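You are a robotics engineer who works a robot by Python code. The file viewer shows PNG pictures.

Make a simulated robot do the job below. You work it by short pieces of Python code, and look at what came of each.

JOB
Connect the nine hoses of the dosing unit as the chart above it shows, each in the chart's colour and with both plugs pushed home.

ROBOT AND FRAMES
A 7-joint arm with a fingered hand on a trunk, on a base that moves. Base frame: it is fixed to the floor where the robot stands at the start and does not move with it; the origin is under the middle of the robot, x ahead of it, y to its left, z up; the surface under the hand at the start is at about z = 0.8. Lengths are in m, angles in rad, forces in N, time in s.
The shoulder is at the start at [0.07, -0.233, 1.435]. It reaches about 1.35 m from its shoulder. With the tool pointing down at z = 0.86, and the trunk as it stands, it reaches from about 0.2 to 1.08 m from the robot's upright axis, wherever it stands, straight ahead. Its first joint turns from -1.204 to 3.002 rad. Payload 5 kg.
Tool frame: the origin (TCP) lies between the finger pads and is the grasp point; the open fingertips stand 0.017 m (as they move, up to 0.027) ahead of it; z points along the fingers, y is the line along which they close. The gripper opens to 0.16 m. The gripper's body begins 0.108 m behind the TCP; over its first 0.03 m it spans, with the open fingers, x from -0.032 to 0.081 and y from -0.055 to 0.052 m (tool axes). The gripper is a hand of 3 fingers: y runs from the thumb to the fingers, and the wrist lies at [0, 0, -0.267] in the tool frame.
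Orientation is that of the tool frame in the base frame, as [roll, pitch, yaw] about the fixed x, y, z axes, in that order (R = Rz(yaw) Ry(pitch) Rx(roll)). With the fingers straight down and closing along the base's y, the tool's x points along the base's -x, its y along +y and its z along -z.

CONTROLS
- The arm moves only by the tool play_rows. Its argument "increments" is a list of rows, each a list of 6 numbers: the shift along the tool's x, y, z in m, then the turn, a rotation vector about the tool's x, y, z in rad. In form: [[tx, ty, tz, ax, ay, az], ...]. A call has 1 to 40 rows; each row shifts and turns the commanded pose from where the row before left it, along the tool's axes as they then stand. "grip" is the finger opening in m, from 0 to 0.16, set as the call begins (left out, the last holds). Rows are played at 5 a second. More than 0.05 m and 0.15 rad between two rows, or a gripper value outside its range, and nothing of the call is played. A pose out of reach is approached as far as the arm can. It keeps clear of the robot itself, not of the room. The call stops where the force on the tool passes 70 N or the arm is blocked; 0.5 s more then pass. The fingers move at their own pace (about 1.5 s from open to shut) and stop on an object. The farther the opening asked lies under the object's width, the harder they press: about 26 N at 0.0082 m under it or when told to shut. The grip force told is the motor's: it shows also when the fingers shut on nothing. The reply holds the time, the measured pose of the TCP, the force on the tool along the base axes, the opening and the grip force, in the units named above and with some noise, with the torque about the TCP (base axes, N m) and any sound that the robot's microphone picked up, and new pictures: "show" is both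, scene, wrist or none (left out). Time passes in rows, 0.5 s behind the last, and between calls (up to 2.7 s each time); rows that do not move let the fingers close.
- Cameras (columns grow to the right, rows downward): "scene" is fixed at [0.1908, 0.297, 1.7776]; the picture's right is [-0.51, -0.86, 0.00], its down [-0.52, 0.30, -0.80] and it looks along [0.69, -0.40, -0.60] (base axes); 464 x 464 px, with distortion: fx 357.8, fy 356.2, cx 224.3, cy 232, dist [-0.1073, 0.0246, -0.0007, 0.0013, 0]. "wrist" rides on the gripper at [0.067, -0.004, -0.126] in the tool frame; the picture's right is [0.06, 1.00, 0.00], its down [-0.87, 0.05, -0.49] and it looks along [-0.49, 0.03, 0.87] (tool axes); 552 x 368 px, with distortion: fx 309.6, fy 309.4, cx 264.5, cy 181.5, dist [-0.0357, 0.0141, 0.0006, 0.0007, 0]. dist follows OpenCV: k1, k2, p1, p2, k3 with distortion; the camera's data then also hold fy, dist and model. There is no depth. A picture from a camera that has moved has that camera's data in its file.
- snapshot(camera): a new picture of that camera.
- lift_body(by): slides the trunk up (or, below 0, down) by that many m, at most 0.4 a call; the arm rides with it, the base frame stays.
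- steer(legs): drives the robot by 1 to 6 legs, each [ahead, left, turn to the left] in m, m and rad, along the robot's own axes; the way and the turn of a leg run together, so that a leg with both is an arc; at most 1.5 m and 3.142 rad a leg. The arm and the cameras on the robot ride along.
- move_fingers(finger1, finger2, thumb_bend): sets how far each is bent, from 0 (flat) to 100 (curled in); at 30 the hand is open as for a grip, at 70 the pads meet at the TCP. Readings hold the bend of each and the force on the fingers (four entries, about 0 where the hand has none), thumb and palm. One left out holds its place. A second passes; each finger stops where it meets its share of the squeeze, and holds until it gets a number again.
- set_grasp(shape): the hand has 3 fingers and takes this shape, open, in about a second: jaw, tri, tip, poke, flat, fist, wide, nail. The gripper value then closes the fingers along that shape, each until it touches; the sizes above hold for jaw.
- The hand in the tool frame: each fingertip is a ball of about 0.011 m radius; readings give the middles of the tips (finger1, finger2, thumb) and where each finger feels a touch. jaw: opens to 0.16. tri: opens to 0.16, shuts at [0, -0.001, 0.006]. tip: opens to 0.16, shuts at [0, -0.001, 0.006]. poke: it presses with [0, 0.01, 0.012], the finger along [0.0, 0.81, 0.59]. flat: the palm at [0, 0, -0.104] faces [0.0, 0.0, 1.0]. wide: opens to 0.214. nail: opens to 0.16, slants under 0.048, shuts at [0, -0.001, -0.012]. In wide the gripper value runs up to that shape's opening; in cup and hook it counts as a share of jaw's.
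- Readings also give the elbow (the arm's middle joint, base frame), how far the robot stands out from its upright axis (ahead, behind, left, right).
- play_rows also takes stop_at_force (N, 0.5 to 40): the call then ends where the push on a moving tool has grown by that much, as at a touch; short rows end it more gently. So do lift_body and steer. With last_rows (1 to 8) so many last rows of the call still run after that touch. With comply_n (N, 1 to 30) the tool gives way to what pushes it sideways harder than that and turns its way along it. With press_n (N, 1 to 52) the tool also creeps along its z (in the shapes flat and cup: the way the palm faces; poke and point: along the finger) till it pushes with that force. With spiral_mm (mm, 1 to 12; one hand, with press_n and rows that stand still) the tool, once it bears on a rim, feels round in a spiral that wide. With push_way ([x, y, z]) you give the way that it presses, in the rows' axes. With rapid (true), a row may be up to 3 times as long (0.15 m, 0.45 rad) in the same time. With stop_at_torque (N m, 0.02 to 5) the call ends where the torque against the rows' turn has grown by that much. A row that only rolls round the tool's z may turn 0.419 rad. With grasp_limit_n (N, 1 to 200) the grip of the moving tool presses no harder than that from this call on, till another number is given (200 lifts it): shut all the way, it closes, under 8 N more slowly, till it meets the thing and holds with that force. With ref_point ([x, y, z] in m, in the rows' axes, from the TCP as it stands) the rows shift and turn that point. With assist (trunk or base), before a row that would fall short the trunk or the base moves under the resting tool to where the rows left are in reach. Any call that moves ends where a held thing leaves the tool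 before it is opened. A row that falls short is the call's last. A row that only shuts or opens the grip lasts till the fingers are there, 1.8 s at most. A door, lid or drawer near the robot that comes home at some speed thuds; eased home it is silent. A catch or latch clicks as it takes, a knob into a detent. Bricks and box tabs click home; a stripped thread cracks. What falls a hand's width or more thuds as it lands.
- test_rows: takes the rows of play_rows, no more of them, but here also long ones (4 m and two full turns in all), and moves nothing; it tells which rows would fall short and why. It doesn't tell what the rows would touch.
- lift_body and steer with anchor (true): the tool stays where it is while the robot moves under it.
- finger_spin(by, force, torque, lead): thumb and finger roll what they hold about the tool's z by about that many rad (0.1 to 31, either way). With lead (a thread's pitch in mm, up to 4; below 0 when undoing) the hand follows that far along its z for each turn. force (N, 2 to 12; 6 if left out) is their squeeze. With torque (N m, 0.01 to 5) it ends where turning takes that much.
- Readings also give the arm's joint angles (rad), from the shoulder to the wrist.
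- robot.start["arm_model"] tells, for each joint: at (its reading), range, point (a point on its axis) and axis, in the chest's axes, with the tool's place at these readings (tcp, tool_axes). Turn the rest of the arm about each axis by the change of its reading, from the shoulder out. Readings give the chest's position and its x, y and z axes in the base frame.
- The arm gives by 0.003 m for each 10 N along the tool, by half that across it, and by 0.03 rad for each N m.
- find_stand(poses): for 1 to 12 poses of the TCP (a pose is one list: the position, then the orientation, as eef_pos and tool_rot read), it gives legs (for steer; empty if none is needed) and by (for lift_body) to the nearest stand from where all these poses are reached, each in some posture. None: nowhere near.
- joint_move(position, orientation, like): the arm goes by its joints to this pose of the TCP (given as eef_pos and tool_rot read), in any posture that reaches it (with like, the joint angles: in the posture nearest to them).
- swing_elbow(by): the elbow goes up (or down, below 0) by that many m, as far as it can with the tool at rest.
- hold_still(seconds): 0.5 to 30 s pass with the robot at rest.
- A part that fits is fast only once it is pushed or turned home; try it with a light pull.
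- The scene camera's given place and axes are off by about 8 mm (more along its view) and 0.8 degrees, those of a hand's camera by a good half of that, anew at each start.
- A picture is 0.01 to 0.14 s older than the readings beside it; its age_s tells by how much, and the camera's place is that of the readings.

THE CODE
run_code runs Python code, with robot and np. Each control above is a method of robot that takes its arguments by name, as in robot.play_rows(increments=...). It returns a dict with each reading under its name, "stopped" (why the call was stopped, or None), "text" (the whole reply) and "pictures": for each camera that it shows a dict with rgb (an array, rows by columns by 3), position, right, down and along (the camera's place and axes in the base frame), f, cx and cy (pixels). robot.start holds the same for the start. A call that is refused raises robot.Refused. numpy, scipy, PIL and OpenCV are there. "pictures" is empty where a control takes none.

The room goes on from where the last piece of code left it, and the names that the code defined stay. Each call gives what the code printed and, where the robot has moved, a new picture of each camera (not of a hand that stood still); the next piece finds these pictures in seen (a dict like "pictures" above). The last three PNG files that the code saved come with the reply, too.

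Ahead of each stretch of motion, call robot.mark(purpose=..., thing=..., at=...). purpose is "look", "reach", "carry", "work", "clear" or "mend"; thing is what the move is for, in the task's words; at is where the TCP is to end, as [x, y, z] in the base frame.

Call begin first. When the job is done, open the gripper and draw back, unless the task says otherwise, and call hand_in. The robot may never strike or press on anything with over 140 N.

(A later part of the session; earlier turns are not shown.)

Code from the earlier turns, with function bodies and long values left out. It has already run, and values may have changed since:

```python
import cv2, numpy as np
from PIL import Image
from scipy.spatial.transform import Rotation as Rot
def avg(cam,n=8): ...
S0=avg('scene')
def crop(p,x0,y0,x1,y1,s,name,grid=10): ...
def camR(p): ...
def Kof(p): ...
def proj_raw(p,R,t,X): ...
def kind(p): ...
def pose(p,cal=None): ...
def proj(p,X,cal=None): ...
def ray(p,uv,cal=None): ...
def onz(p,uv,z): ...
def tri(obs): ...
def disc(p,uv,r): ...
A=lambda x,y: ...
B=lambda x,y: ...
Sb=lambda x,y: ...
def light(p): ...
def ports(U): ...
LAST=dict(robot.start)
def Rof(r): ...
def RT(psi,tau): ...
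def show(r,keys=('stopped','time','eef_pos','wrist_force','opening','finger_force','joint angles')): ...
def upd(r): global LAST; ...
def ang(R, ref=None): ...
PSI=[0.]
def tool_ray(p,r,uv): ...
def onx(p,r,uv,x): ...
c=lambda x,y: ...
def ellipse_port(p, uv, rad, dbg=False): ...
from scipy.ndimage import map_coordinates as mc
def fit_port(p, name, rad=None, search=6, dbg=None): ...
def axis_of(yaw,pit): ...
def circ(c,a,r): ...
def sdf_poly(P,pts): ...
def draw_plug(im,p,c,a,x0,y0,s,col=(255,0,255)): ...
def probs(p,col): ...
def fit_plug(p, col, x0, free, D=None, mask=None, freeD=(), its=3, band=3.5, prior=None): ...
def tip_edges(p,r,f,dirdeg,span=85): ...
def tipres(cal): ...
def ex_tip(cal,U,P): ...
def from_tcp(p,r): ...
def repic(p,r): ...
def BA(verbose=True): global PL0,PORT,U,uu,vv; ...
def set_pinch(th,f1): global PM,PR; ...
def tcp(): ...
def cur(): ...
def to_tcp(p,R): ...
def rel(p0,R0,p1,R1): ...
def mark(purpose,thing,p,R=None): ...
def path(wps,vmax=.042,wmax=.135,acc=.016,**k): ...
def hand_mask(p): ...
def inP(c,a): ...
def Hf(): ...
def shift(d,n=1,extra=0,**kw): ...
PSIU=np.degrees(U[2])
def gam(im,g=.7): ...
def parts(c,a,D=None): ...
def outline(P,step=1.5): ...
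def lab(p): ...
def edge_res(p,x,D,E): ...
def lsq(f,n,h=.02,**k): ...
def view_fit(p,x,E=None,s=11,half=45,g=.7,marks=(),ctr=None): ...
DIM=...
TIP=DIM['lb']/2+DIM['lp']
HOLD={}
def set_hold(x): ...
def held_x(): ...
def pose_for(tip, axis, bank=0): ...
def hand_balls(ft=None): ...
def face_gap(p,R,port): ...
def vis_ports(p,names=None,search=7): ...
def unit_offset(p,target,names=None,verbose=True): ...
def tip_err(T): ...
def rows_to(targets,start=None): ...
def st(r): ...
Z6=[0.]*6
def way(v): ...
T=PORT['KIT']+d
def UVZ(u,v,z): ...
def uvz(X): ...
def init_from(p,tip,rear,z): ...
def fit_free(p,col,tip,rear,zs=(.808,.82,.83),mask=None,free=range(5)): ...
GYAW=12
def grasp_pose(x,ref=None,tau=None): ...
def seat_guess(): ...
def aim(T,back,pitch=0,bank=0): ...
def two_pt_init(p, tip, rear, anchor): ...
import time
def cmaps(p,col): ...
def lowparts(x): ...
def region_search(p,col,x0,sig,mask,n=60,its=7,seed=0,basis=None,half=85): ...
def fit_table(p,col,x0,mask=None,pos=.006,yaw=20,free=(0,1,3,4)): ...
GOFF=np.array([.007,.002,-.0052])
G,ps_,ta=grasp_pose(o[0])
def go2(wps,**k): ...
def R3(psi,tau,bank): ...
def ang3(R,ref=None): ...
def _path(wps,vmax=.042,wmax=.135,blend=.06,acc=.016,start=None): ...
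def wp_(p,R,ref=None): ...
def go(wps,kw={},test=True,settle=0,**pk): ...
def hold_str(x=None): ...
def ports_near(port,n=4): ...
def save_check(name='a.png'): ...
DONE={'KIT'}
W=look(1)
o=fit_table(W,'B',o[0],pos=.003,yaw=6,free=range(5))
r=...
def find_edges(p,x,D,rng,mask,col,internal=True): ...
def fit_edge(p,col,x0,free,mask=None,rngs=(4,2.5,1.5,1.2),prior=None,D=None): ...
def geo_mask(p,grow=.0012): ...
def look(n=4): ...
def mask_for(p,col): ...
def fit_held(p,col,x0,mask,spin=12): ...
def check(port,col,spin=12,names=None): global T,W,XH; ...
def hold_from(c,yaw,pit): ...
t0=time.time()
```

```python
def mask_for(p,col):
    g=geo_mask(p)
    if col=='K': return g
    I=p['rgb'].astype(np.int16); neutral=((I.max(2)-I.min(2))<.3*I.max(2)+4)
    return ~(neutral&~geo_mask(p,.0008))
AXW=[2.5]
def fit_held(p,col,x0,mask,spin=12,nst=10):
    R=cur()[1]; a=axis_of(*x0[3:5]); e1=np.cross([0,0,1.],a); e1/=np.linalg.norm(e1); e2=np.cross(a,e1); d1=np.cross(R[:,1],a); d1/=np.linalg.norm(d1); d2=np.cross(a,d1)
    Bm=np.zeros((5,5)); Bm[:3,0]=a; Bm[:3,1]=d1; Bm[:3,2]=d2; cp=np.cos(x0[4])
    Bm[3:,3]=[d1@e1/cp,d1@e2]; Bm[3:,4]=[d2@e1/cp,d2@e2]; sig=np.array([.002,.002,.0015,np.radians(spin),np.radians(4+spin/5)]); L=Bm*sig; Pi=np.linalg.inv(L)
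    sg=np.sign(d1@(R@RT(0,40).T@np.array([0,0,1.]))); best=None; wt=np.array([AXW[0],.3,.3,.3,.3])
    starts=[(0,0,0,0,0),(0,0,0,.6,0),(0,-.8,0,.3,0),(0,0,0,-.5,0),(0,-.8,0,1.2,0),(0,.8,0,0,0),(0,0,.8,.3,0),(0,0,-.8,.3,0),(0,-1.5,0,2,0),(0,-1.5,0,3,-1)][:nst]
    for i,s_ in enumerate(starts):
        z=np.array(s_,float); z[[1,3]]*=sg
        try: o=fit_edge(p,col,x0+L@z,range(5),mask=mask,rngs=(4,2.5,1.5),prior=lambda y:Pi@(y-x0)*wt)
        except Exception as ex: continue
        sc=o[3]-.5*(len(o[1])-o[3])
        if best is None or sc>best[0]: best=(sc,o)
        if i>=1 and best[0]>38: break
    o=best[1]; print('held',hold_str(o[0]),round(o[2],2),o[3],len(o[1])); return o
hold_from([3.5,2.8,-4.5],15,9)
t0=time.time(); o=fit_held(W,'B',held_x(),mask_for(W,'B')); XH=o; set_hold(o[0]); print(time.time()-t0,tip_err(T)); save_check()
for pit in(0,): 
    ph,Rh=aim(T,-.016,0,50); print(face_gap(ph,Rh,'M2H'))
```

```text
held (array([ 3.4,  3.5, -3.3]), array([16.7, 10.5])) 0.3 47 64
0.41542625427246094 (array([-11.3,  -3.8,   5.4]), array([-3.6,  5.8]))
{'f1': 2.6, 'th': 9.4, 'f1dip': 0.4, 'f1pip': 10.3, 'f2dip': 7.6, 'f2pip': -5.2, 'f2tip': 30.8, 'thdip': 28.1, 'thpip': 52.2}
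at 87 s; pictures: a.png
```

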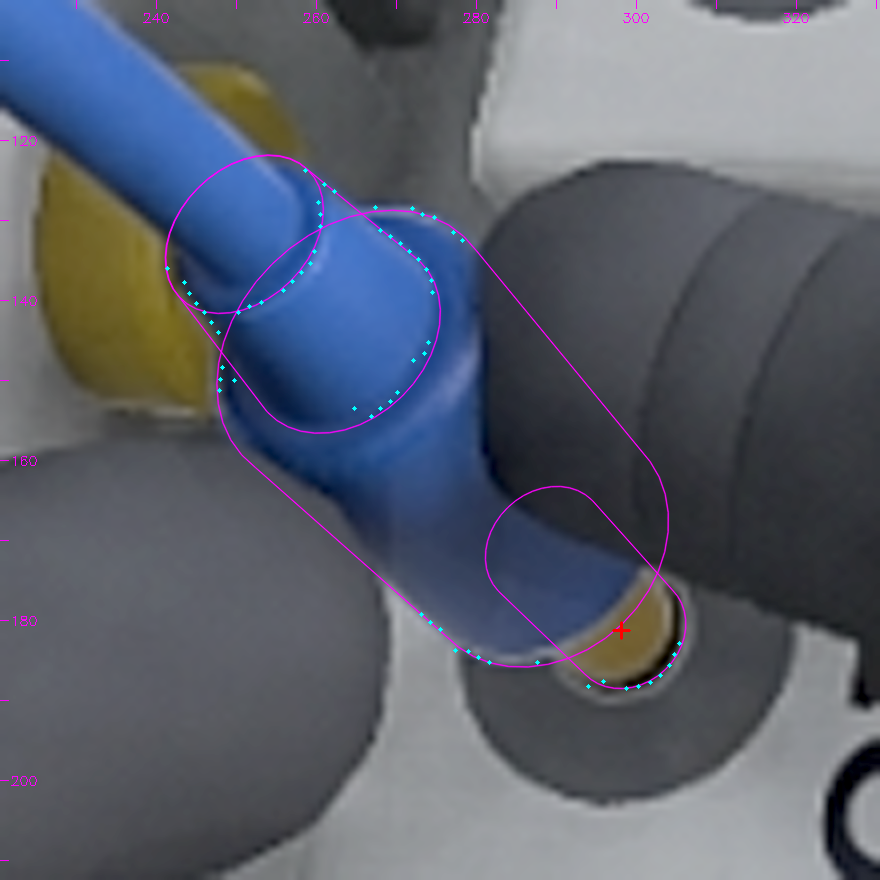

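```python
AXW[0]=.7
hold_from([6,3.6,-5],16,10.5)
o=fit_held(W,'B',held_x(),mask_for(W,'B'),spin=5); XH=o; set_hold(o[0]); print(tip_err(T)); save_check('b.png')
def plan_insert(T,bank,pmax=5):
    (c,(yw,pit))=hold_str(); B=RT(0,40); a_true=HOLD['a'].copy()
    HOLD['a']=B.T@axis_of(*np.radians([yw,min(pit,pmax)])); _,Rh=aim(T,0,0,bank); HOLD['a']=a_true
    a=Rh@a_true; cw=Rh@HOLD['c']
    def at(depth,f):   # f=0: tip on the port axis, f=1: grip point on it
        s_=TIP*(1-f)-.003*f; q=cw+a*s_; return T+uu*(depth-(TIP-s_))-q
    return Rh,at
def enter(port,bank,pmax=5,depth=.007):
    global AT,RH
    RH,AT=plan_insert(T,bank,pmax); p,R=cur(); d0=tip_err(T)[0][0]/1000
    dR=Rot.from_matrix(R.T@RH).as_rotvec(); s1=min(d0+.004,-.005); q=AT(s1,0); n=max(2,int(np.ceil(max(np.linalg.norm(dR)/.06,np.linalg.norm(q-p)/.005))))
    tg=[(p+(q-p)*(i+1)/n,R@Rot.from_rotvec(dR*(i+1)/n).as_matrix()) for i in range(n)]
    tg+=[(AT(d,0),RH) for d in np.linspace(s1,.001,max(2,int(round((.001-s1)/.0025))+1))[1:]]+[(AT(.004,.15),RH),(AT(depth,.6),RH)]
    r=upd(robot.play_rows(increments=rows_to(tg),stop_at_force=5)); st(r); e=tip_err(T); print('after entering',e); return e[0][0],r
def home(force=14,tries=3):
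    p0=cur()[0]; heard=False
    for i in range(tries):
        p,R=cur(); d=AT(0,1)-p; d-=uu*(d@uu); d=d if i==0 else d*0
        d*=min(1,.003/max(np.linalg.norm(d),1e-9))
        r=upd(robot.play_rows(increments=rows_to([(p+d/2,R),(p+d,R)])+[Z6]*(5 if i==0 else 3),press_n=force+3*i,push_way=way(uu))); st(r); print('  depth',tip_err(T)[0])
        if 'snap' in str(r.get('heard','')): heard=True; break
        if r['stopped']: break
    return heard
def pull_check():
    p=cur()[0]; r=upd(robot.play_rows(increments=[Z6]*6,press_n=2.5,push_way=way(-uu))); st(r); print('  pull moved',round((cur()[0]-p)@uu*1000,1)); return r
mark('work','blue hose plug into MIXER 2 H2O',aim(T,-.016,0,50)[0],aim(T,-.016,0,50)[1])
d,r=enter('M2H',50,pmax=6)
if d>3 or 'snap' in str(r.get('heard','')): print('snap',home())
W=look(1); T=PORT['M2H']+unit_offset(W,'M2H',['M1O','M1C','M1H','M2O'])
Image.fromarray(view_fit(W,np.r_[T-uu*DIM['lb']/2,U[2],0],s=8,half=55)).save('a.png')
```

```text
held (array([ 7.3,  4. , -5. ]), array([16.3, 12. ])) 0.25 47 58
(array([-7.6, -3.2,  4.1]), array([-5. ,  6.4]))
None | t 88.3 F(u,v,z) [-2.3 -0.3  0.6] mean None ff [17.6, 0.0, 0.1, 0.0, 16.9, 0.0] []
after entering (array([6.4, 0.8, 0.2]), array([-4.8,  3.6]))
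None | t 90.1 F(u,v,z) [-7.4  3.7  2.1] mean [-7.0, 0.56, 0.33] ff [19.6, 0.0, 0.1, 0.0, 16.5, 0.0] []
  depth [13.3 -1.5  1.6]
None | t 91.5 F(u,v,z) [-9.3  1.   2.4] mean [-10.71, -0.53, 1.93] ff [20.0, 0.0, 0.1, 0.0, 17.0, 0.0] [('heard', 'snap')]
  depth [17.9 -1.6  1.7]
snap True
ports [('M1O', array([-1.8,  0.8]), 1.005, 48)] offset u,v,z [-0.2 -0.6 -0.8]
at 92 s; pictures: scene, wrist, b.png, a.png
```

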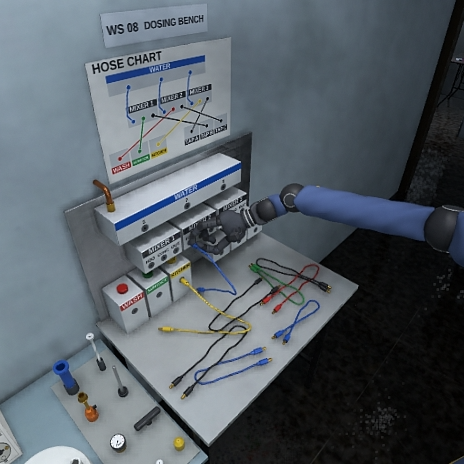

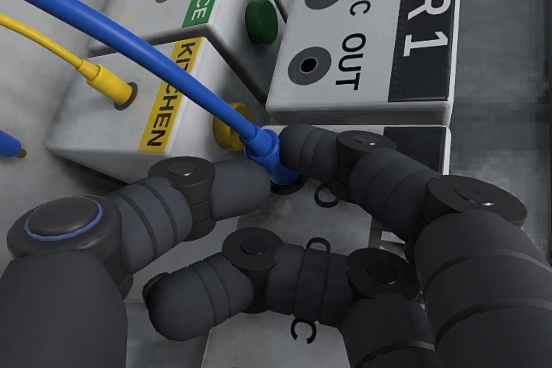

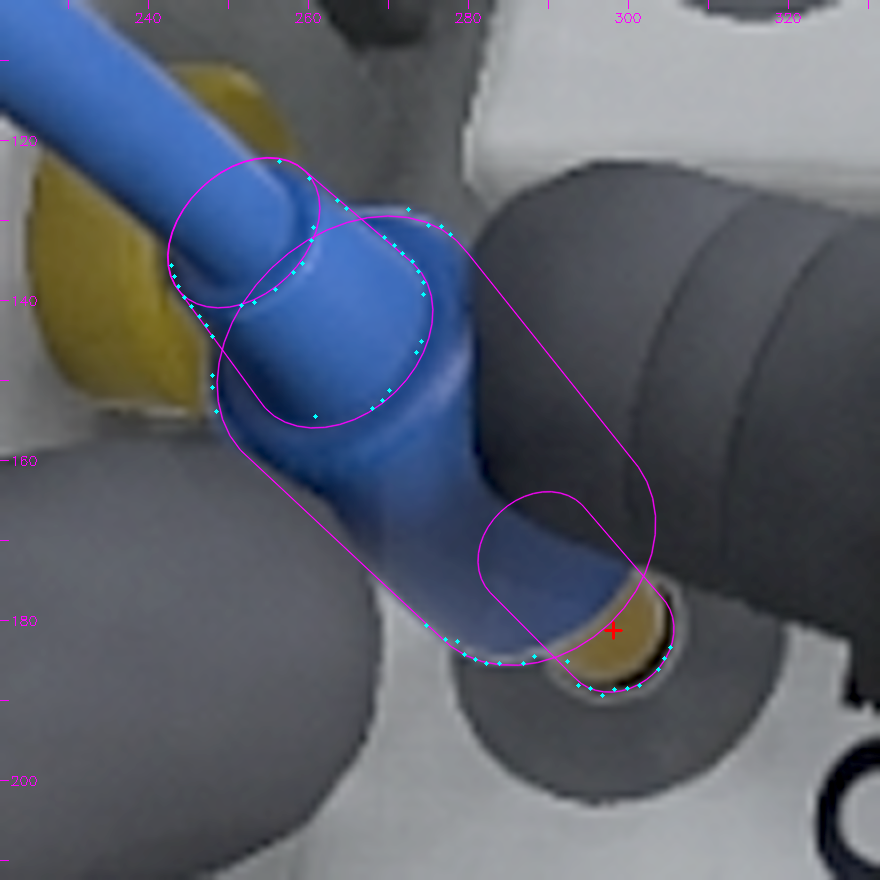

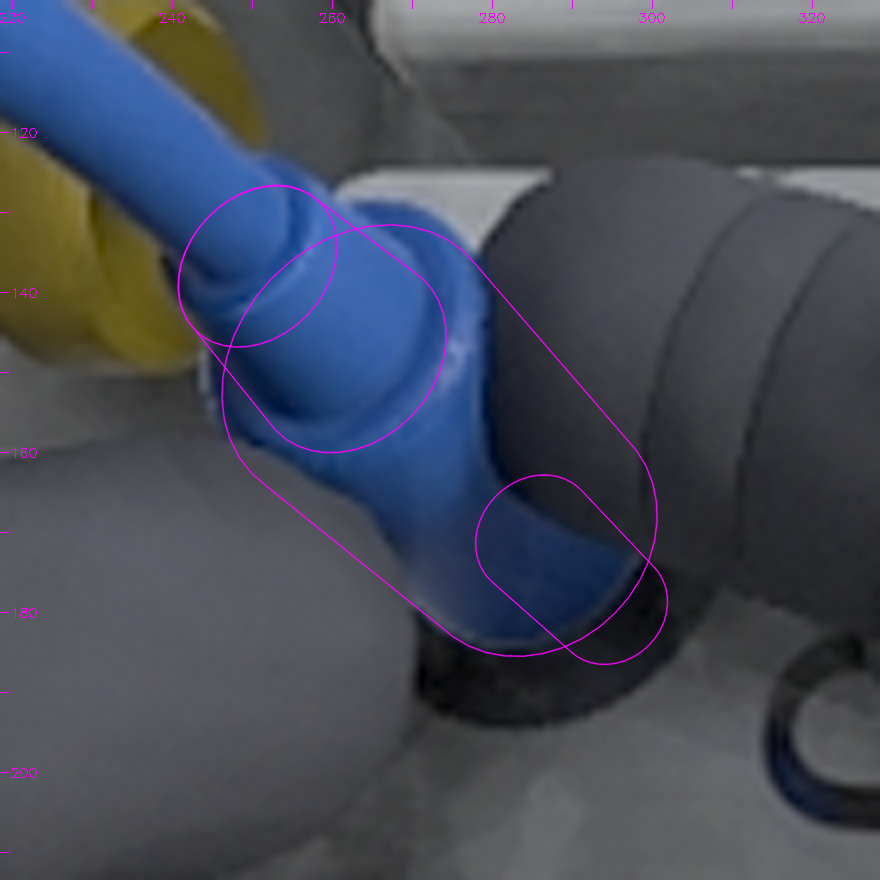

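```python
def home_view(port,names,s=8):
    global W,T
    W=look(1); T=PORT[port]+unit_offset(W,port,names); return view_fit(W,np.r_[T-uu*DIM['lb']/2,U[2],0],s=s,half=40)
nm=['M1O','M1C','M1H','M2O']
p=cur()[0]; r=upd(robot.play_rows(increments=[Z6]*2,press_n=17,push_way=way(uu))); st(r); print((cur()[0]-p)@uu)
a1=home_view('M2H',nm,7)
r=pull_check(); a2=home_view('M2H',nm,7)
mark('clear','blue hose plug',cur()[0]-uu*.04)
r=upd(robot.move_fingers(finger1=65)); st(r); print(r['fingertips'])
a3=home_view('M2H',nm,7); Image.fromarray(np.hstack([a1,a2,a3])).save('a.png')
S=avg('scene',3); crop(S,150,210,340,380,7,'b.png')
```

```text
None | t 92.2 F(u,v,z) [-14.    1.3   3.6] mean [-10.33, -1.04, 2.51] ff [21.1, 0.0, 0.0, 0.0, 17.4, 0.0] []
0.000695208222453632
ports [('M1O', array([-1. , -1.9]), 1.006, 48)] offset u,v,z [-0.7  0.7 -0.5]
None | t 93.6 F(u,v,z) [5.  2.5 0.4] mean [1.18, 2.34, 1.35] ff [19.8, 0.1, 0.1, 0.0, 17.2, 0.1] []
  pull moved -0.8
ports [('M1O', array([ 0.2, -0.7]), 1.006, 48)] offset u,v,z [-0.2  0.2  0.1]
None | t 94.8 F(u,v,z) [-0.2 -0.5  0.5] mean [1.0, 1.05, 0.37] ff [0.0, 0.1, 0.1, 0.1, 0.0, 0.0] []
[[0.0145, 0.0207, 0.006], [-0.0159, -0.0247, -0.0521], [0.0005, -0.0149, -0.0034]]
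ports [('M1O', array([-0.1, -0.1]), 1.008, 48)] offset u,v,z [-0.3 -0.2  0.1]
at 95 s; pictures: scene, wrist, a.png, b.png
```

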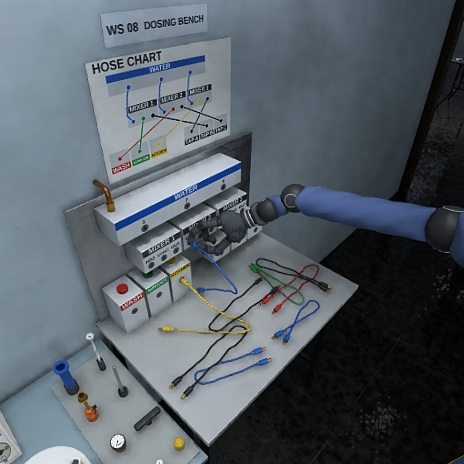

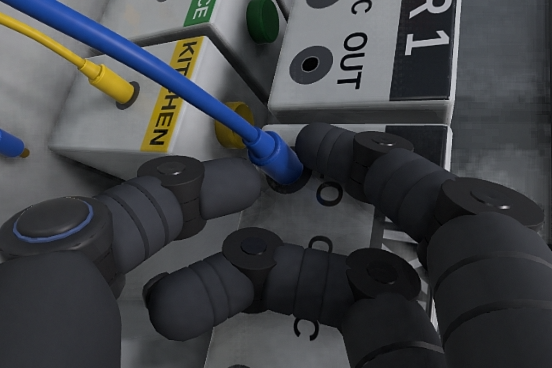

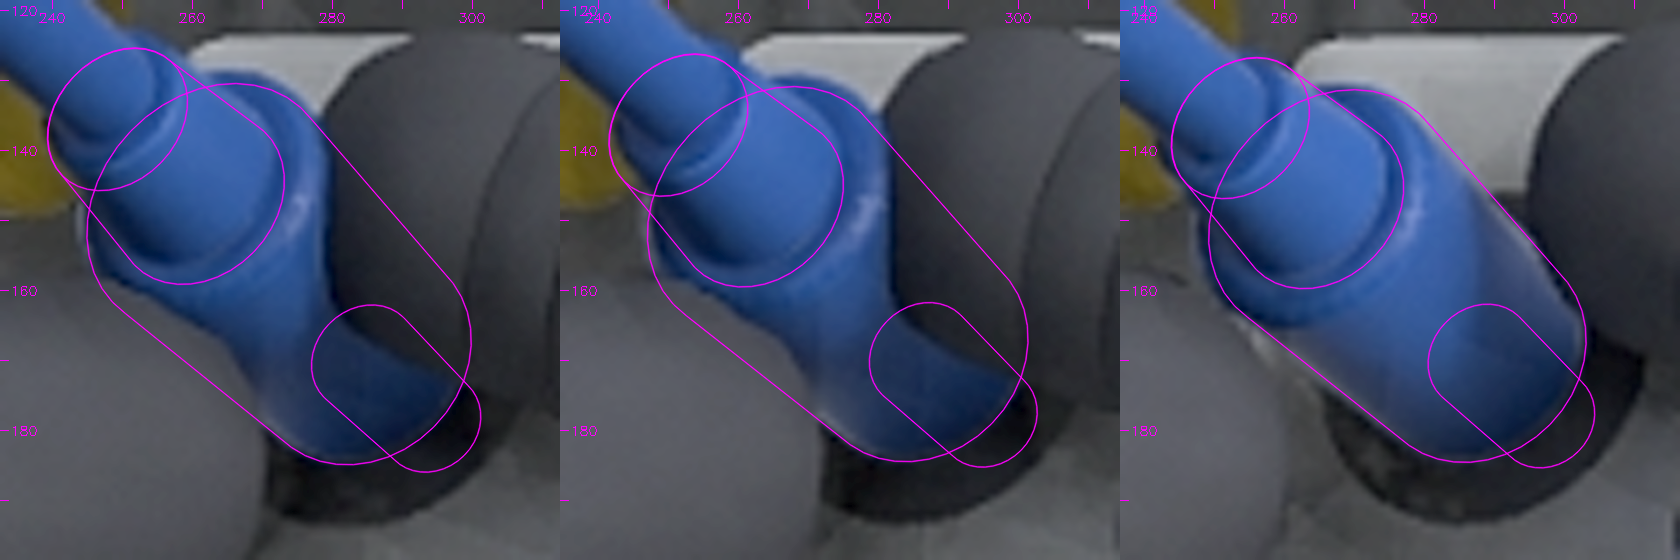

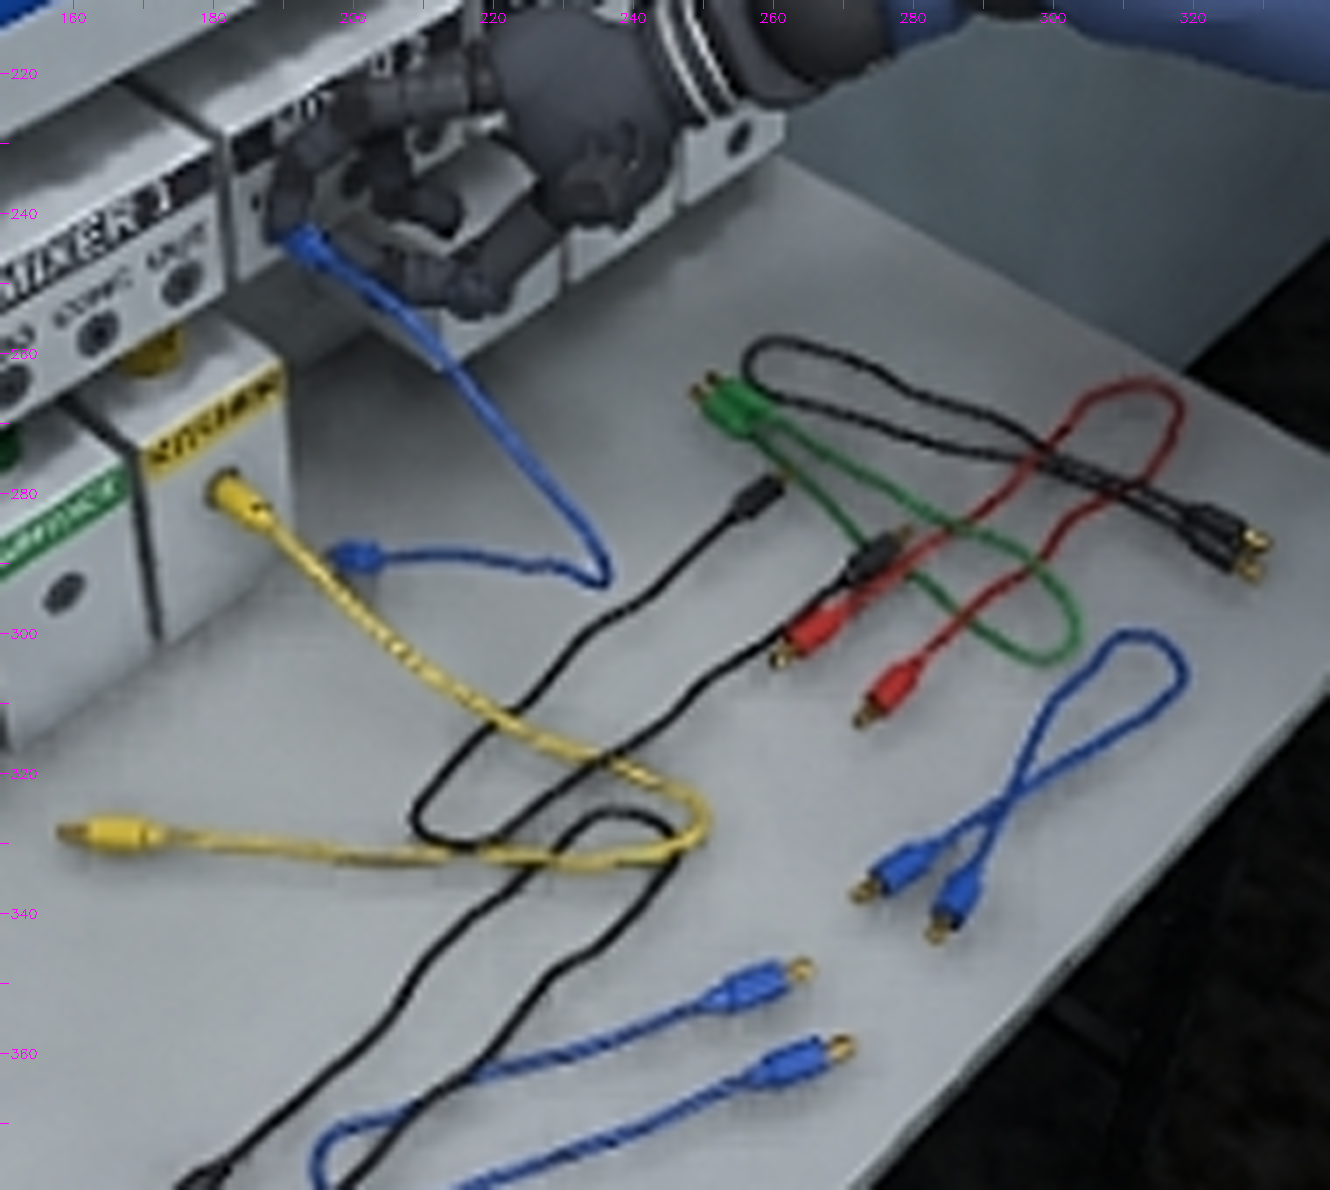

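```python
W=look(2)
Image.fromarray(np.hstack([crop(W,0,100,70,180,9,None),crop(S,180,270,220,310,18,None)])).save('a.png')
X,e=tri([(W,(20,150)),(S,(197,288.5))]); print('front',uvz(X),e)
for z in(.808,.85,.9,.95): print(z,'kink',uvz(onz(S,(236,292),z)),'plug',uvz(onz(S,(200.5,289),z)))
# hose path in both views
for uvw in [(200,115),(150,72),(100,35),(50,3)]:
    t,d=ray(W,uvw); pts=t+d[0]*np.linspace(.03,.25,200)[:,None]; q=proj(S,pts)
    hp=np.array([(196,246),(204,252),(212,261),(220,270),(228,279),(234,287),(236,292)],float); hp=np.concatenate([np.linspace(a,b,20) for a,b in zip(hp,hp[1:])])
    D_=np.linalg.norm(q[:,None]-hp[None],axis=2).min(1); i=D_.argmin(); print(uvw,uvz(pts[i]),D_[i].round(1))
```

```text
front [-0.0169  0.0444  0.8066] [array([ 1.3, -0. ]), array([0.2, 0.1])]
0.808 kink [-0.1324 -0.0422  0.808 ] plug [-0.0281  0.038   0.808 ]
0.85 kink [-0.1581 -0.013   0.85  ] plug [-0.0584  0.0638  0.85  ]
0.9 kink [-0.1888  0.0218  0.9   ] plug [-0.0944  0.0945  0.9   ]
0.95 kink [-0.2194  0.0566  0.95  ] plug [-0.1304  0.1252  0.95  ]
(200, 115) [-0.0596  0.047   1.0186] 0.2
(150, 72) [-0.0807  0.0491  1.016 ] 0.2
(100, 35) [-0.095   0.0502  1.0125] 0.2
(50, 3) [-0.1057  0.0508  1.0086] 0.2
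at 95 s; pictures: a.png
```

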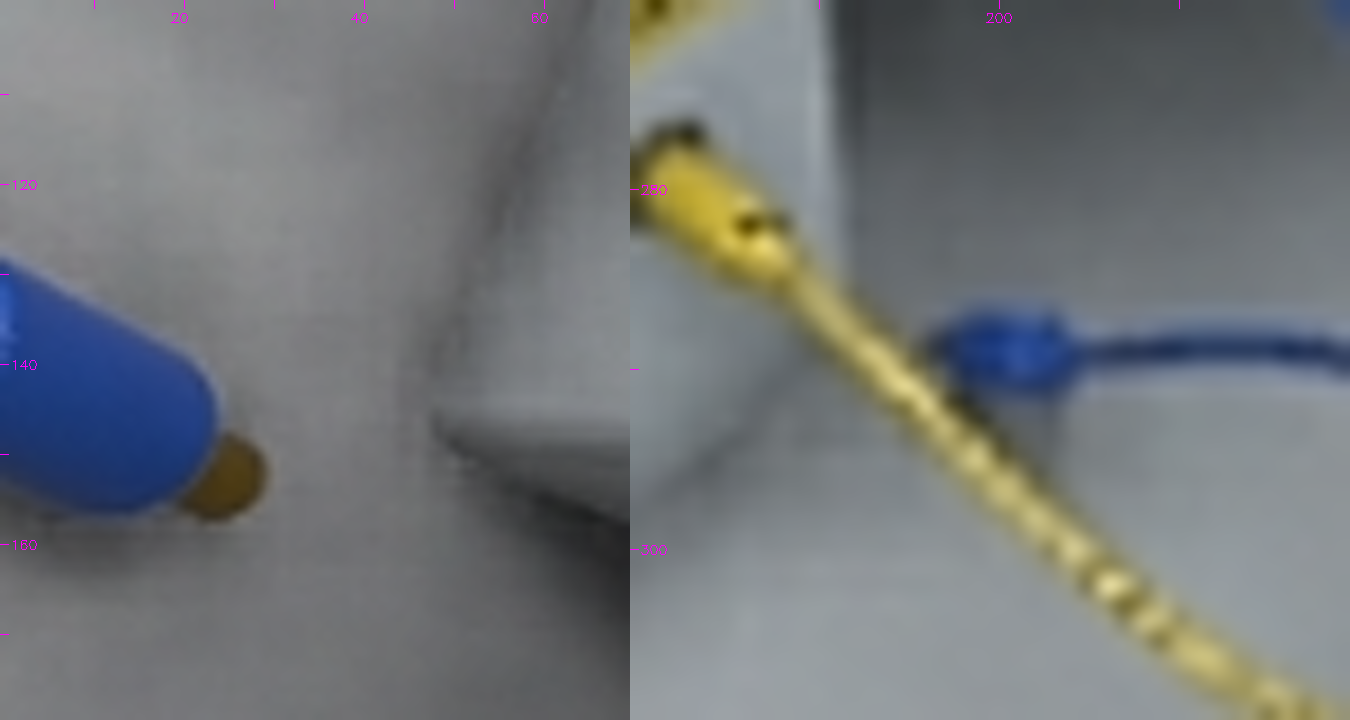

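```python
def onface(p,uv,u=0):
    t,d=ray(p,uv); return (t+d*(((PORT['M2C']-t)@uu+u)/(d@uu))[:,None]).squeeze()
Sa=lambda x,y:(90+x/7-.5,140+y/7-.5)
for nm,q in {'W tl':(172,585),'W bl':(208,742),'W tr':(1058,150),'W br':(1056,290),'M1 tl':(358,790),'M1 bl':(385,935),'M1 tr':(634,633),'M1 br':(645,778),'M3 tr':(1097,373),'WASH tl':(205,1165),'WASH bl':(262,1355),'KIT tr':(700,850),'TA tl':(857,745),'TA bl':(862,860),'TC br':(1205,632)}.items(): print(nm,uvz(onface(S0,Sa(*q))))
print('back of water box',uvz(onz(S0,Sa(32,485),1.225)))
```

```text
W tl [0.     0.2973 1.2328]
W bl [-0.      0.2975  1.1563]
W tr [ 0.     -0.1968  1.2349]
W br [ 0.     -0.1984  1.1566]
M1 tl [0.     0.2365 1.0936]
M1 bl [-0.      0.2369  1.009 ]
M1 tr [0.     0.0841 1.0937]
M1 br [-0.      0.0858  1.008 ]
M3 tr [ 0.     -0.2331  1.0926]
WASH tl [0.     0.3453 0.9439]
WASH bl [0.     0.3444 0.8066]
KIT tr [0.     0.0563 0.9426]
TA tl [ 0.     -0.0528  0.9455]
TA bl [ 0.     -0.0541  0.8635]
TC br [ 0.     -0.3455  0.8597]
back of water box [0.1119 0.2952 1.225 ]
at 95 s; pictures: none, as the robot has not moved
```

```python
BOX={'water':(-.198,.298,1.156,1.234)}
for i,v_ in enumerate((.16,0,-.16)): BOX[f'M{i+1}']=(v_-.076,v_+.076,1.008,1.093)
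for k,v_ in zip(('WASH','SURF','KIT'),(.3,.2,.1)): BOX[k]=(v_-.045,v_+.045,.8,.944)
for k,v_ in zip(('TA','TB','TC'),(-.1,-.2,-.3)): BOX[k]=(v_-.046,v_+.046,.861,.945)
def hand_spheres(f1y=.021):
    ch={'f1':[([.015,f1y,.005],.0105),([.015,f1y+.022,-.018],.0135),([.015,.055,-.059],.016),([.015,.04,-.105],.016)],
        'th':[([0,-.015,-.0035],.011),([0,-.038,-.022],.0135),([0,-.057,-.056],.016),([0,-.04,-.105],.017)],
        'f2':[([-.015,-.025,-.052],.011),([-.015,-.003,-.036],.0135),([-.015,.037,-.055],.016),([-.015,.04,-.105],.016)],
        'palm':[([0,.018,-.135],.036),([0,-.018,-.135],.036)],'wrist':[([0,0,-.17],.036),([0,0,-.267],.046),([0,0,-.32],.055)],'cam':[([.035,0,-.16],.012),([.064,-.004,-.126],.021)]}
    C=[];Rr=[];Nm=[]
    for k,c in ch.items():
        for (a,ra),(b,rb) in zip(c,c[1:]):
            for s_ in np.linspace(0,1,4): C.append(np.array(a)*(1-s_)+np.array(b)*s_); Rr.append(ra*(1-s_)+rb*s_); Nm.append(k)
    return np.array(C),np.array(Rr),Nm
HS=hand_spheres()
HOSES={}
def clear(p,R,skip=(),hs=None):
    C,Rr,Nm=hs or HS; pt,Rt=to_tcp(p,R); X=pt+C@Rt.T; d=X-PORT['M2C']; Q=np.c_[d@uu,d@vv,X[:,2]]; out={}
    g=Q[:,2]-.8-Rr; out['table']=(g.min(),Nm[g.argmin()]); best=(9,'')
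    for k,(v0,v1,z0,z1) in list(BOX.items())+[('wall',(-2,2,0,3))]:
        u0=.11 if k=='wall' else 0
        g=np.linalg.norm(np.c_[np.maximum(u0-Q[:,0],0),np.maximum(np.maximum(v0-Q[:,1],Q[:,1]-v1),0),np.maximum(np.maximum(z0-Q[:,2],Q[:,2]-z1),0)],axis=1)-Rr
        if g.min()<best[0]: best=(g.min(),Nm[g.argmin()]+'-'+k)
    out['unit']=best; best=(9,'')
    for k in DONE:
        if k in skip: continue
        P=PORT[k]-np.outer(np.linspace(.003,.05,8),uu); g=np.linalg.norm(X[:,None]-P[None],axis=2)-Rr[:,None]-np.array([.008]*4+[.005]*2+[.003]*2)
        if g.min()<best[0]: best=(g.min(),Nm[g.min(1).argmin()]+'-'+k)
    out['plugs']=best
    for k,Hh in HOSES.items():
        if k in skip: continue
        Hh=np.array(Hh,float); P=np.concatenate([np.linspace(a,b,8) for a,b in zip(Hh,Hh[1:])]); g=np.linalg.norm(Q[:,None]-P[None],axis=2)-Rr[:,None]-.003; out[k]=(g.min(),Nm[g.min(1).argmin()])
    return {k:(int(round(v[0]*1000)),v[1]) for k,v in out.items()}
def clear_path(wps,skip=(),**pk):
    rows,poses=path(wps,**pk); best={}
    for i,(p,R) in enumerate(poses):
        for k,v in clear(p,R,skip).items():
            if k not in best or v[0]<best[k][0]: best[k]=v+(i,)
    return len(rows),best
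DONE.add('M2H')
HOSES['blue']=[(-.04,.05,1.025),(-.105,.051,1.009),(-.16,.045,.975),(-.205,.04,.93),(-.17,.03,.905),(-.11,.03,.872),(-.06,.036,.838)]
HOSES['yel']=[(-.04,.1,.882),(-.1,.1,.86),(-.17,.1,.82),(-.29,.11,.805)]
def from_uvz(q): return UVZ(*q)
def grasp_gen(x,bank=0,dp=0,off=None):
    # hand pose for a plug of any direction; dp: extra tilt of the hand
    a=axis_of(*x[3:5]); l=np.cross([0,0,1.],a); l/=np.linalg.norm(l); l=Rot.from_rotvec(a*np.radians(bank)).apply(l); F=np.stack([a,l,np.cross(a,l)],1)
    Hh=F@Rot.from_euler('z',-GYAW,degrees=True).as_matrix()
    return x[:3]-Hh@(GOFF if off is None else np.array(off)),Hh@RT(0,40+dp)
xg=np.r_[UVZ(-.034,.040,.821),np.radians(PSIU+12),np.radians(-32)]
Image.fromarray(np.hstack([view_fit(W,xg,s=8),view_fit(S,xg,s=18,half=20)])).save('a.png')
for b in(15,30,45):
    for dp in(0,10,20): print(b,dp,clear(*grasp_gen(xg,b,dp)))
```

```text
15 0 {'table': (16, 'th'), 'unit': (4, 'f2-KIT'), 'plugs': (12, 'f1-KIT'), 'blue': (15, 'th'), 'yel': (19, 'f1')}
15 10 {'table': (16, 'th'), 'unit': (10, 'f2-KIT'), 'plugs': (12, 'f1-KIT'), 'blue': (15, 'th'), 'yel': (16, 'f1')}
15 20 {'table': (16, 'th'), 'unit': (19, 'f2-KIT'), 'plugs': (13, 'f1-KIT'), 'blue': (2, 'cam'), 'yel': (14, 'f1')}
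30 0 {'table': (12, 'th'), 'unit': (6, 'f1-KIT'), 'plugs': (25, 'f1-KIT'), 'blue': (15, 'th'), 'yel': (33, 'f1')}
30 10 {'table': (12, 'th'), 'unit': (12, 'f1-KIT'), 'plugs': (23, 'f1-KIT'), 'blue': (15, 'th'), 'yel': (30, 'f1')}
30 20 {'table': (10, 'th'), 'unit': (17, 'f1-KIT'), 'plugs': (23, 'f1-KIT'), 'blue': (6, 'cam'), 'yel': (26, 'f1')}
45 0 {'table': (6, 'th'), 'unit': (6, 'f1-KIT'), 'plugs': (36, 'f1-KIT'), 'blue': (15, 'th'), 'yel': (45, 'f1')}
45 10 {'table': (4, 'th'), 'unit': (10, 'f1-KIT'), 'plugs': (34, 'f1-KIT'), 'blue': (15, 'th'), 'yel': (41, 'f1')}
45 20 {'table': (3, 'th'), 'unit': (14, 'f1-KIT'), 'plugs': (32, 'f1-KIT'), 'blue': (10, 'cam'), 'yel': (38, 'f1')}
at 95 s; pictures: a.png
```

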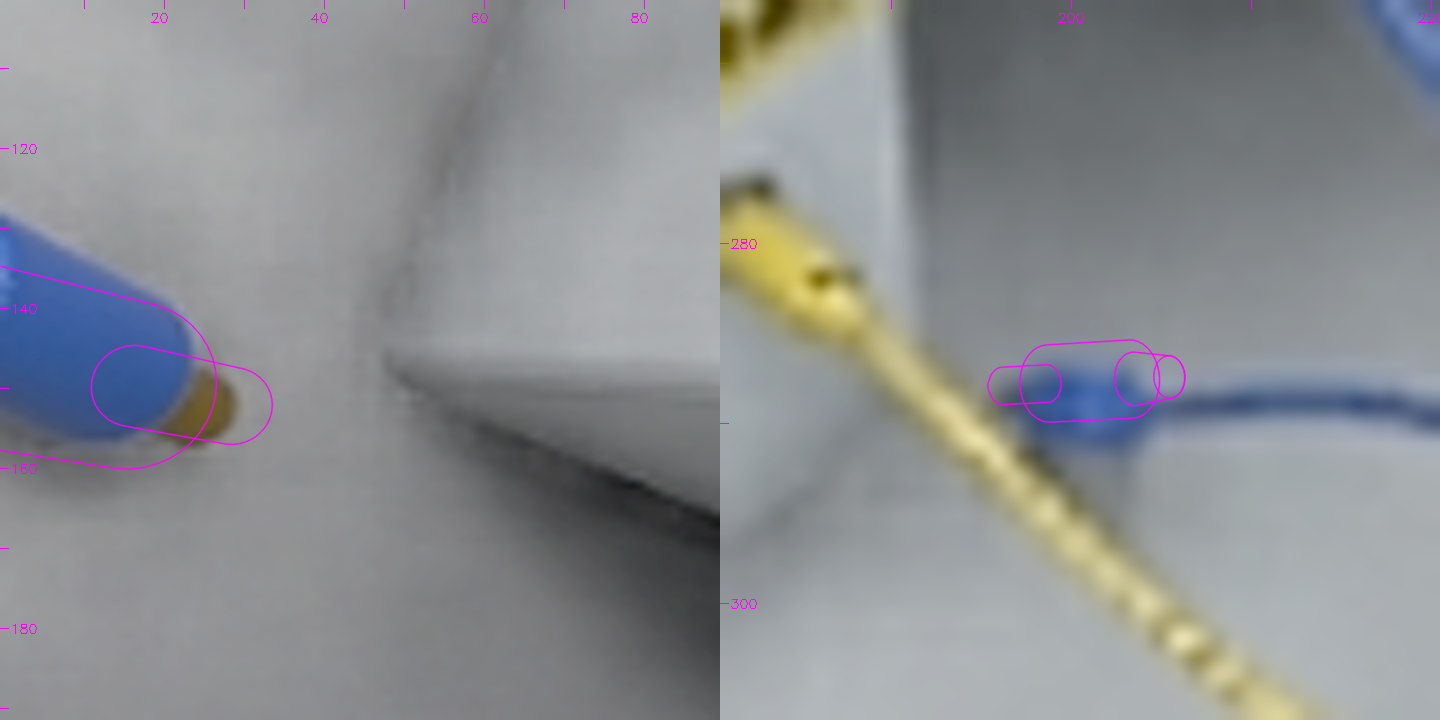

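```python
xg=np.r_[UVZ(-.036,.043,.818),np.radians(PSIU+15),np.radians(-30)]
G,Rg=grasp_gen(xg,30,10); p,R=cur()
pre=G-Rg[:,2]*.045-vv*.008
w0=wp_(p-R[:,2]*.035+(R@RT(0,40).T)[:,2]*.01,R); wg=wp_(pre,Rg); wm=(UVZ(-.075,-.02,.955),)+tuple((np.array(w0[1:])+np.array(wg[1:]))/2)
wps=[w0,wm,wg]; print(wg,clear_path(wps,vmax=.03,acc=.01,blend=.03))
mark('reach','blue hose, second plug',G,Rg)
r=go(wps,vmax=.03,acc=.01,blend=.03,settle=1)
W=look(2); S=avg('scene',2); Image.fromarray(view_fit(W,xg,s=7,half=70)).save('a.png'); crop(S,150,210,340,380,7,'b.png')
```

```text
(array([ 1.00871332, -0.1169929 ,  0.86697142]), np.float64(4.106578664926348), np.float64(12.32696761177265), np.float64(18.638403140240072)) (12, {'table': (49, 'th', 11), 'unit': (6, 'f1-M2', 0), 'plugs': (3, 'th-M2H', 0), 'blue': (10, 'th', 0), 'yel': (46, 'f1', 11)})
13 rows; err mm [-0.2 -1.3 -2.5] ang [ 4.5 12.6 18.4] | None t 97.6 F [0.0, 0.2, 0.1] ff [0.0, 0.0, 0.1, 0.0, 0.0, 0.0]
at 98 s; pictures: scene, wrist, a.png, b.png
```

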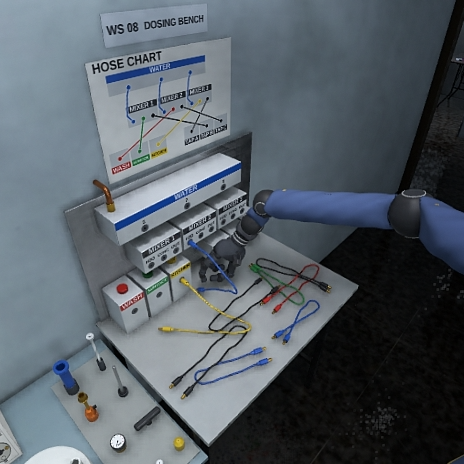

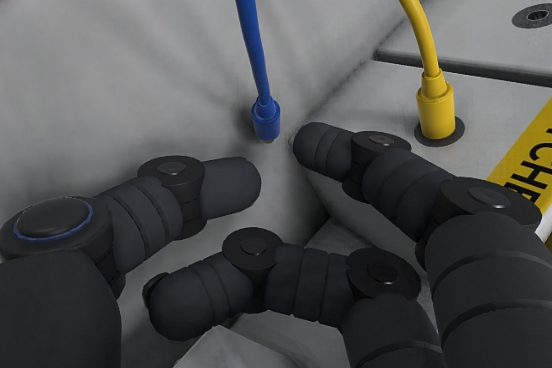

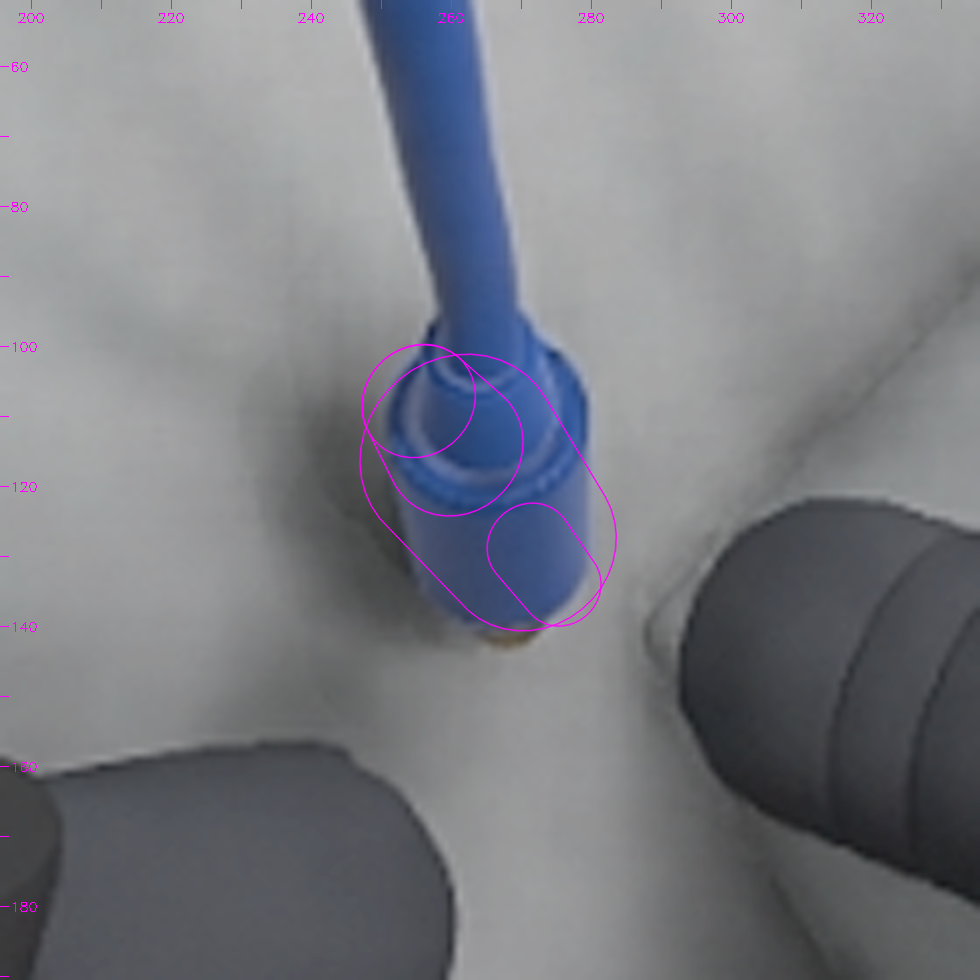

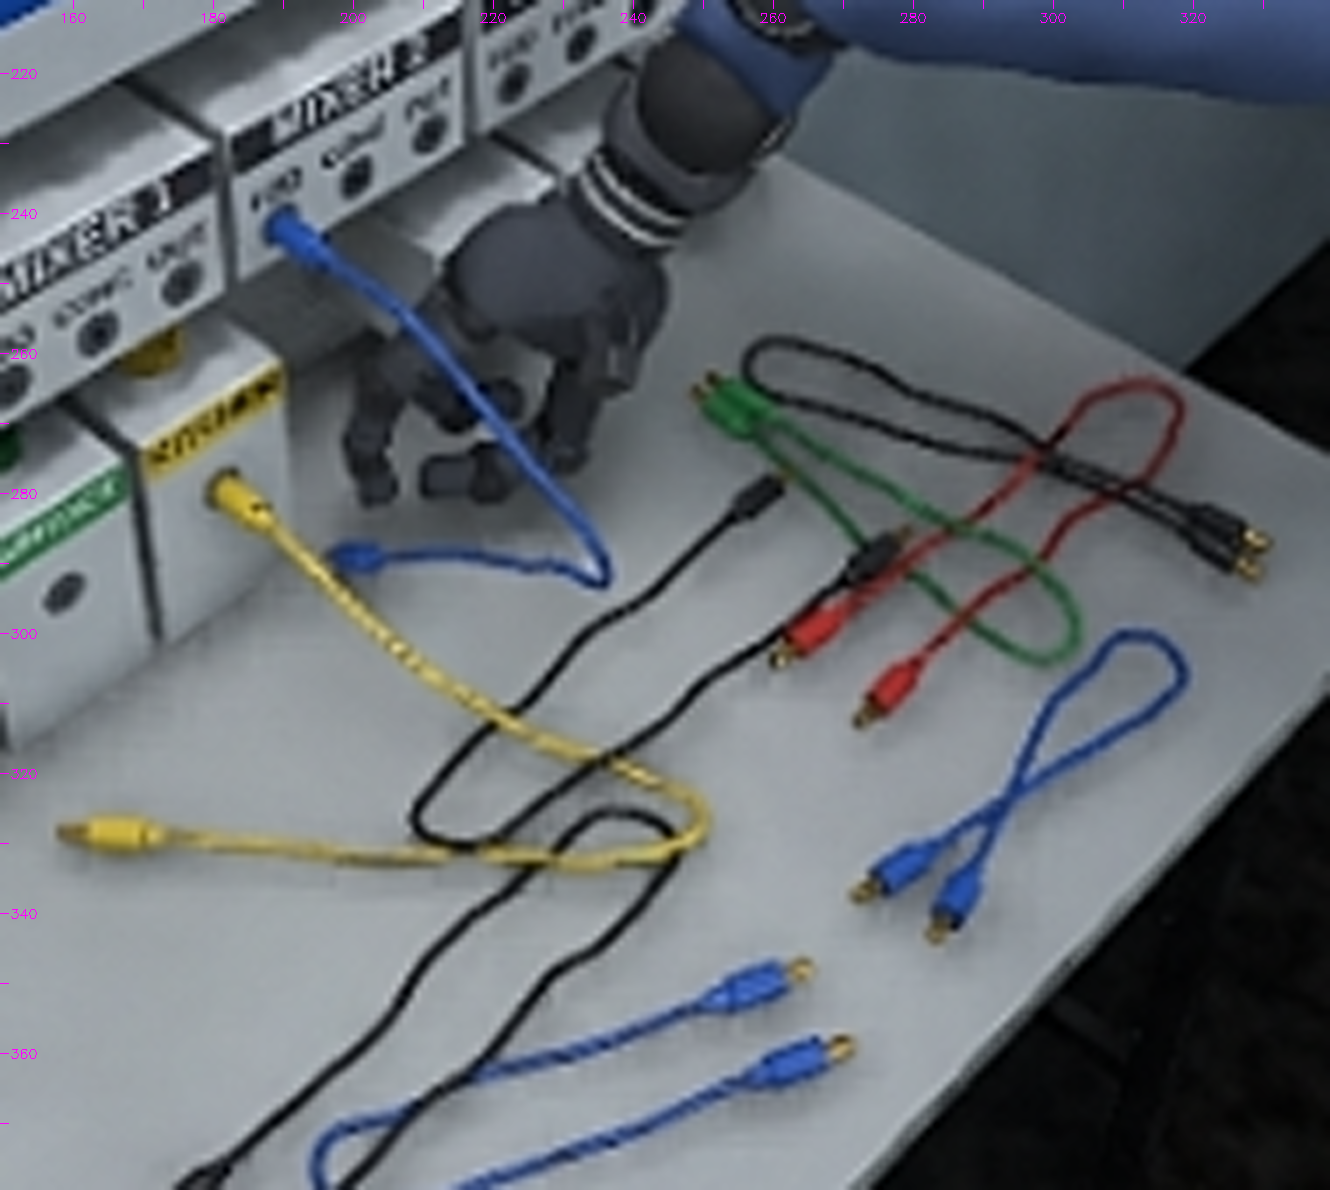

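```python
def fit_any(p,col,x0,mask=None,tries=14,pos=.003,an=10,prior=None,seed=1):
    mask=mask_for(p,col) if mask is None else mask; rng=np.random.default_rng(seed); best=None; x0=np.array(x0,float)
    for i in range(tries):
        y=(x0 if best is None or i%2 else best[1][0])+(i>0)*np.r_[rng.normal(0,pos,3),np.radians(rng.normal(0,an,2))]*(1 if i%2 else .4)
        try: o=fit_edge(p,col,y,range(5),mask=mask,rngs=(6,4,2.5,1.5,1.2),prior=prior)
        except Exception as ex: continue
        sc=o[3]-.5*(len(o[1])-o[3])
        if best is None or sc>best[0]: best=(sc,o)
    o=best[1]; print('plug uvz',uvz(o[0][:3]),'yaw,pitch',np.degrees(o[0][3:]).round(1),'fit',round(o[2],2),o[3],len(o[1]),'in hand',hold_str(o[0])); return o
x0=[x for x in two_pt_init(W,(268,138),(265,111),xg[:3]) if (axis_of(*x[3:])@W['along'])>0][0]
o=fit_any(W,'B',x0,tries=8); x=o[0]; print('tip z',x[2]+np.sin(x[4])*TIP)
Image.fromarray(np.hstack([view_fit(W,x,o[1],s=8),view_fit(S,x,s=18,half=20)])).save('a.png')
for b in(20,30,40):
    for dp in(0,10): print(b,dp,clear(*grasp_gen(x,b,dp)))
```

```text
plug uvz [-0.0379  0.0431  0.8195] yaw,pitch [ 17.9 -36. ] fit 0.15 50 52 in hand (array([ 31.5,  11.8, -41.5]), array([ -0.5, -10.7]))
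tip z 0.8025273303689212
20 0 {'table': (14, 'th'), 'unit': (2, 'f1-KIT'), 'plugs': (15, 'f1-KIT'), 'blue': (8, 'th'), 'yel': (25, 'f1')}
20 10 {'table': (14, 'th'), 'unit': (12, 'f1-KIT'), 'plugs': (13, 'f1-KIT'), 'blue': (8, 'th'), 'yel': (19, 'f1')}
30 0 {'table': (11, 'th'), 'unit': (3, 'f1-KIT'), 'plugs': (25, 'f1-KIT'), 'blue': (9, 'th'), 'yel': (34, 'f1')}
30 10 {'table': (11, 'th'), 'unit': (10, 'f1-KIT'), 'plugs': (21, 'f1-KIT'), 'blue': (9, 'th'), 'yel': (29, 'f1')}
40 0 {'table': (9, 'th'), 'unit': (4, 'f1-KIT'), 'plugs': (33, 'f1-KIT'), 'blue': (9, 'th'), 'yel': (41, 'f1')}
40 10 {'table': (8, 'th'), 'unit': (8, 'f1-KIT'), 'plugs': (30, 'f1-KIT'), 'blue': (9, 'th'), 'yel': (37, 'f1')}
at 98 s; pictures: a.png
```

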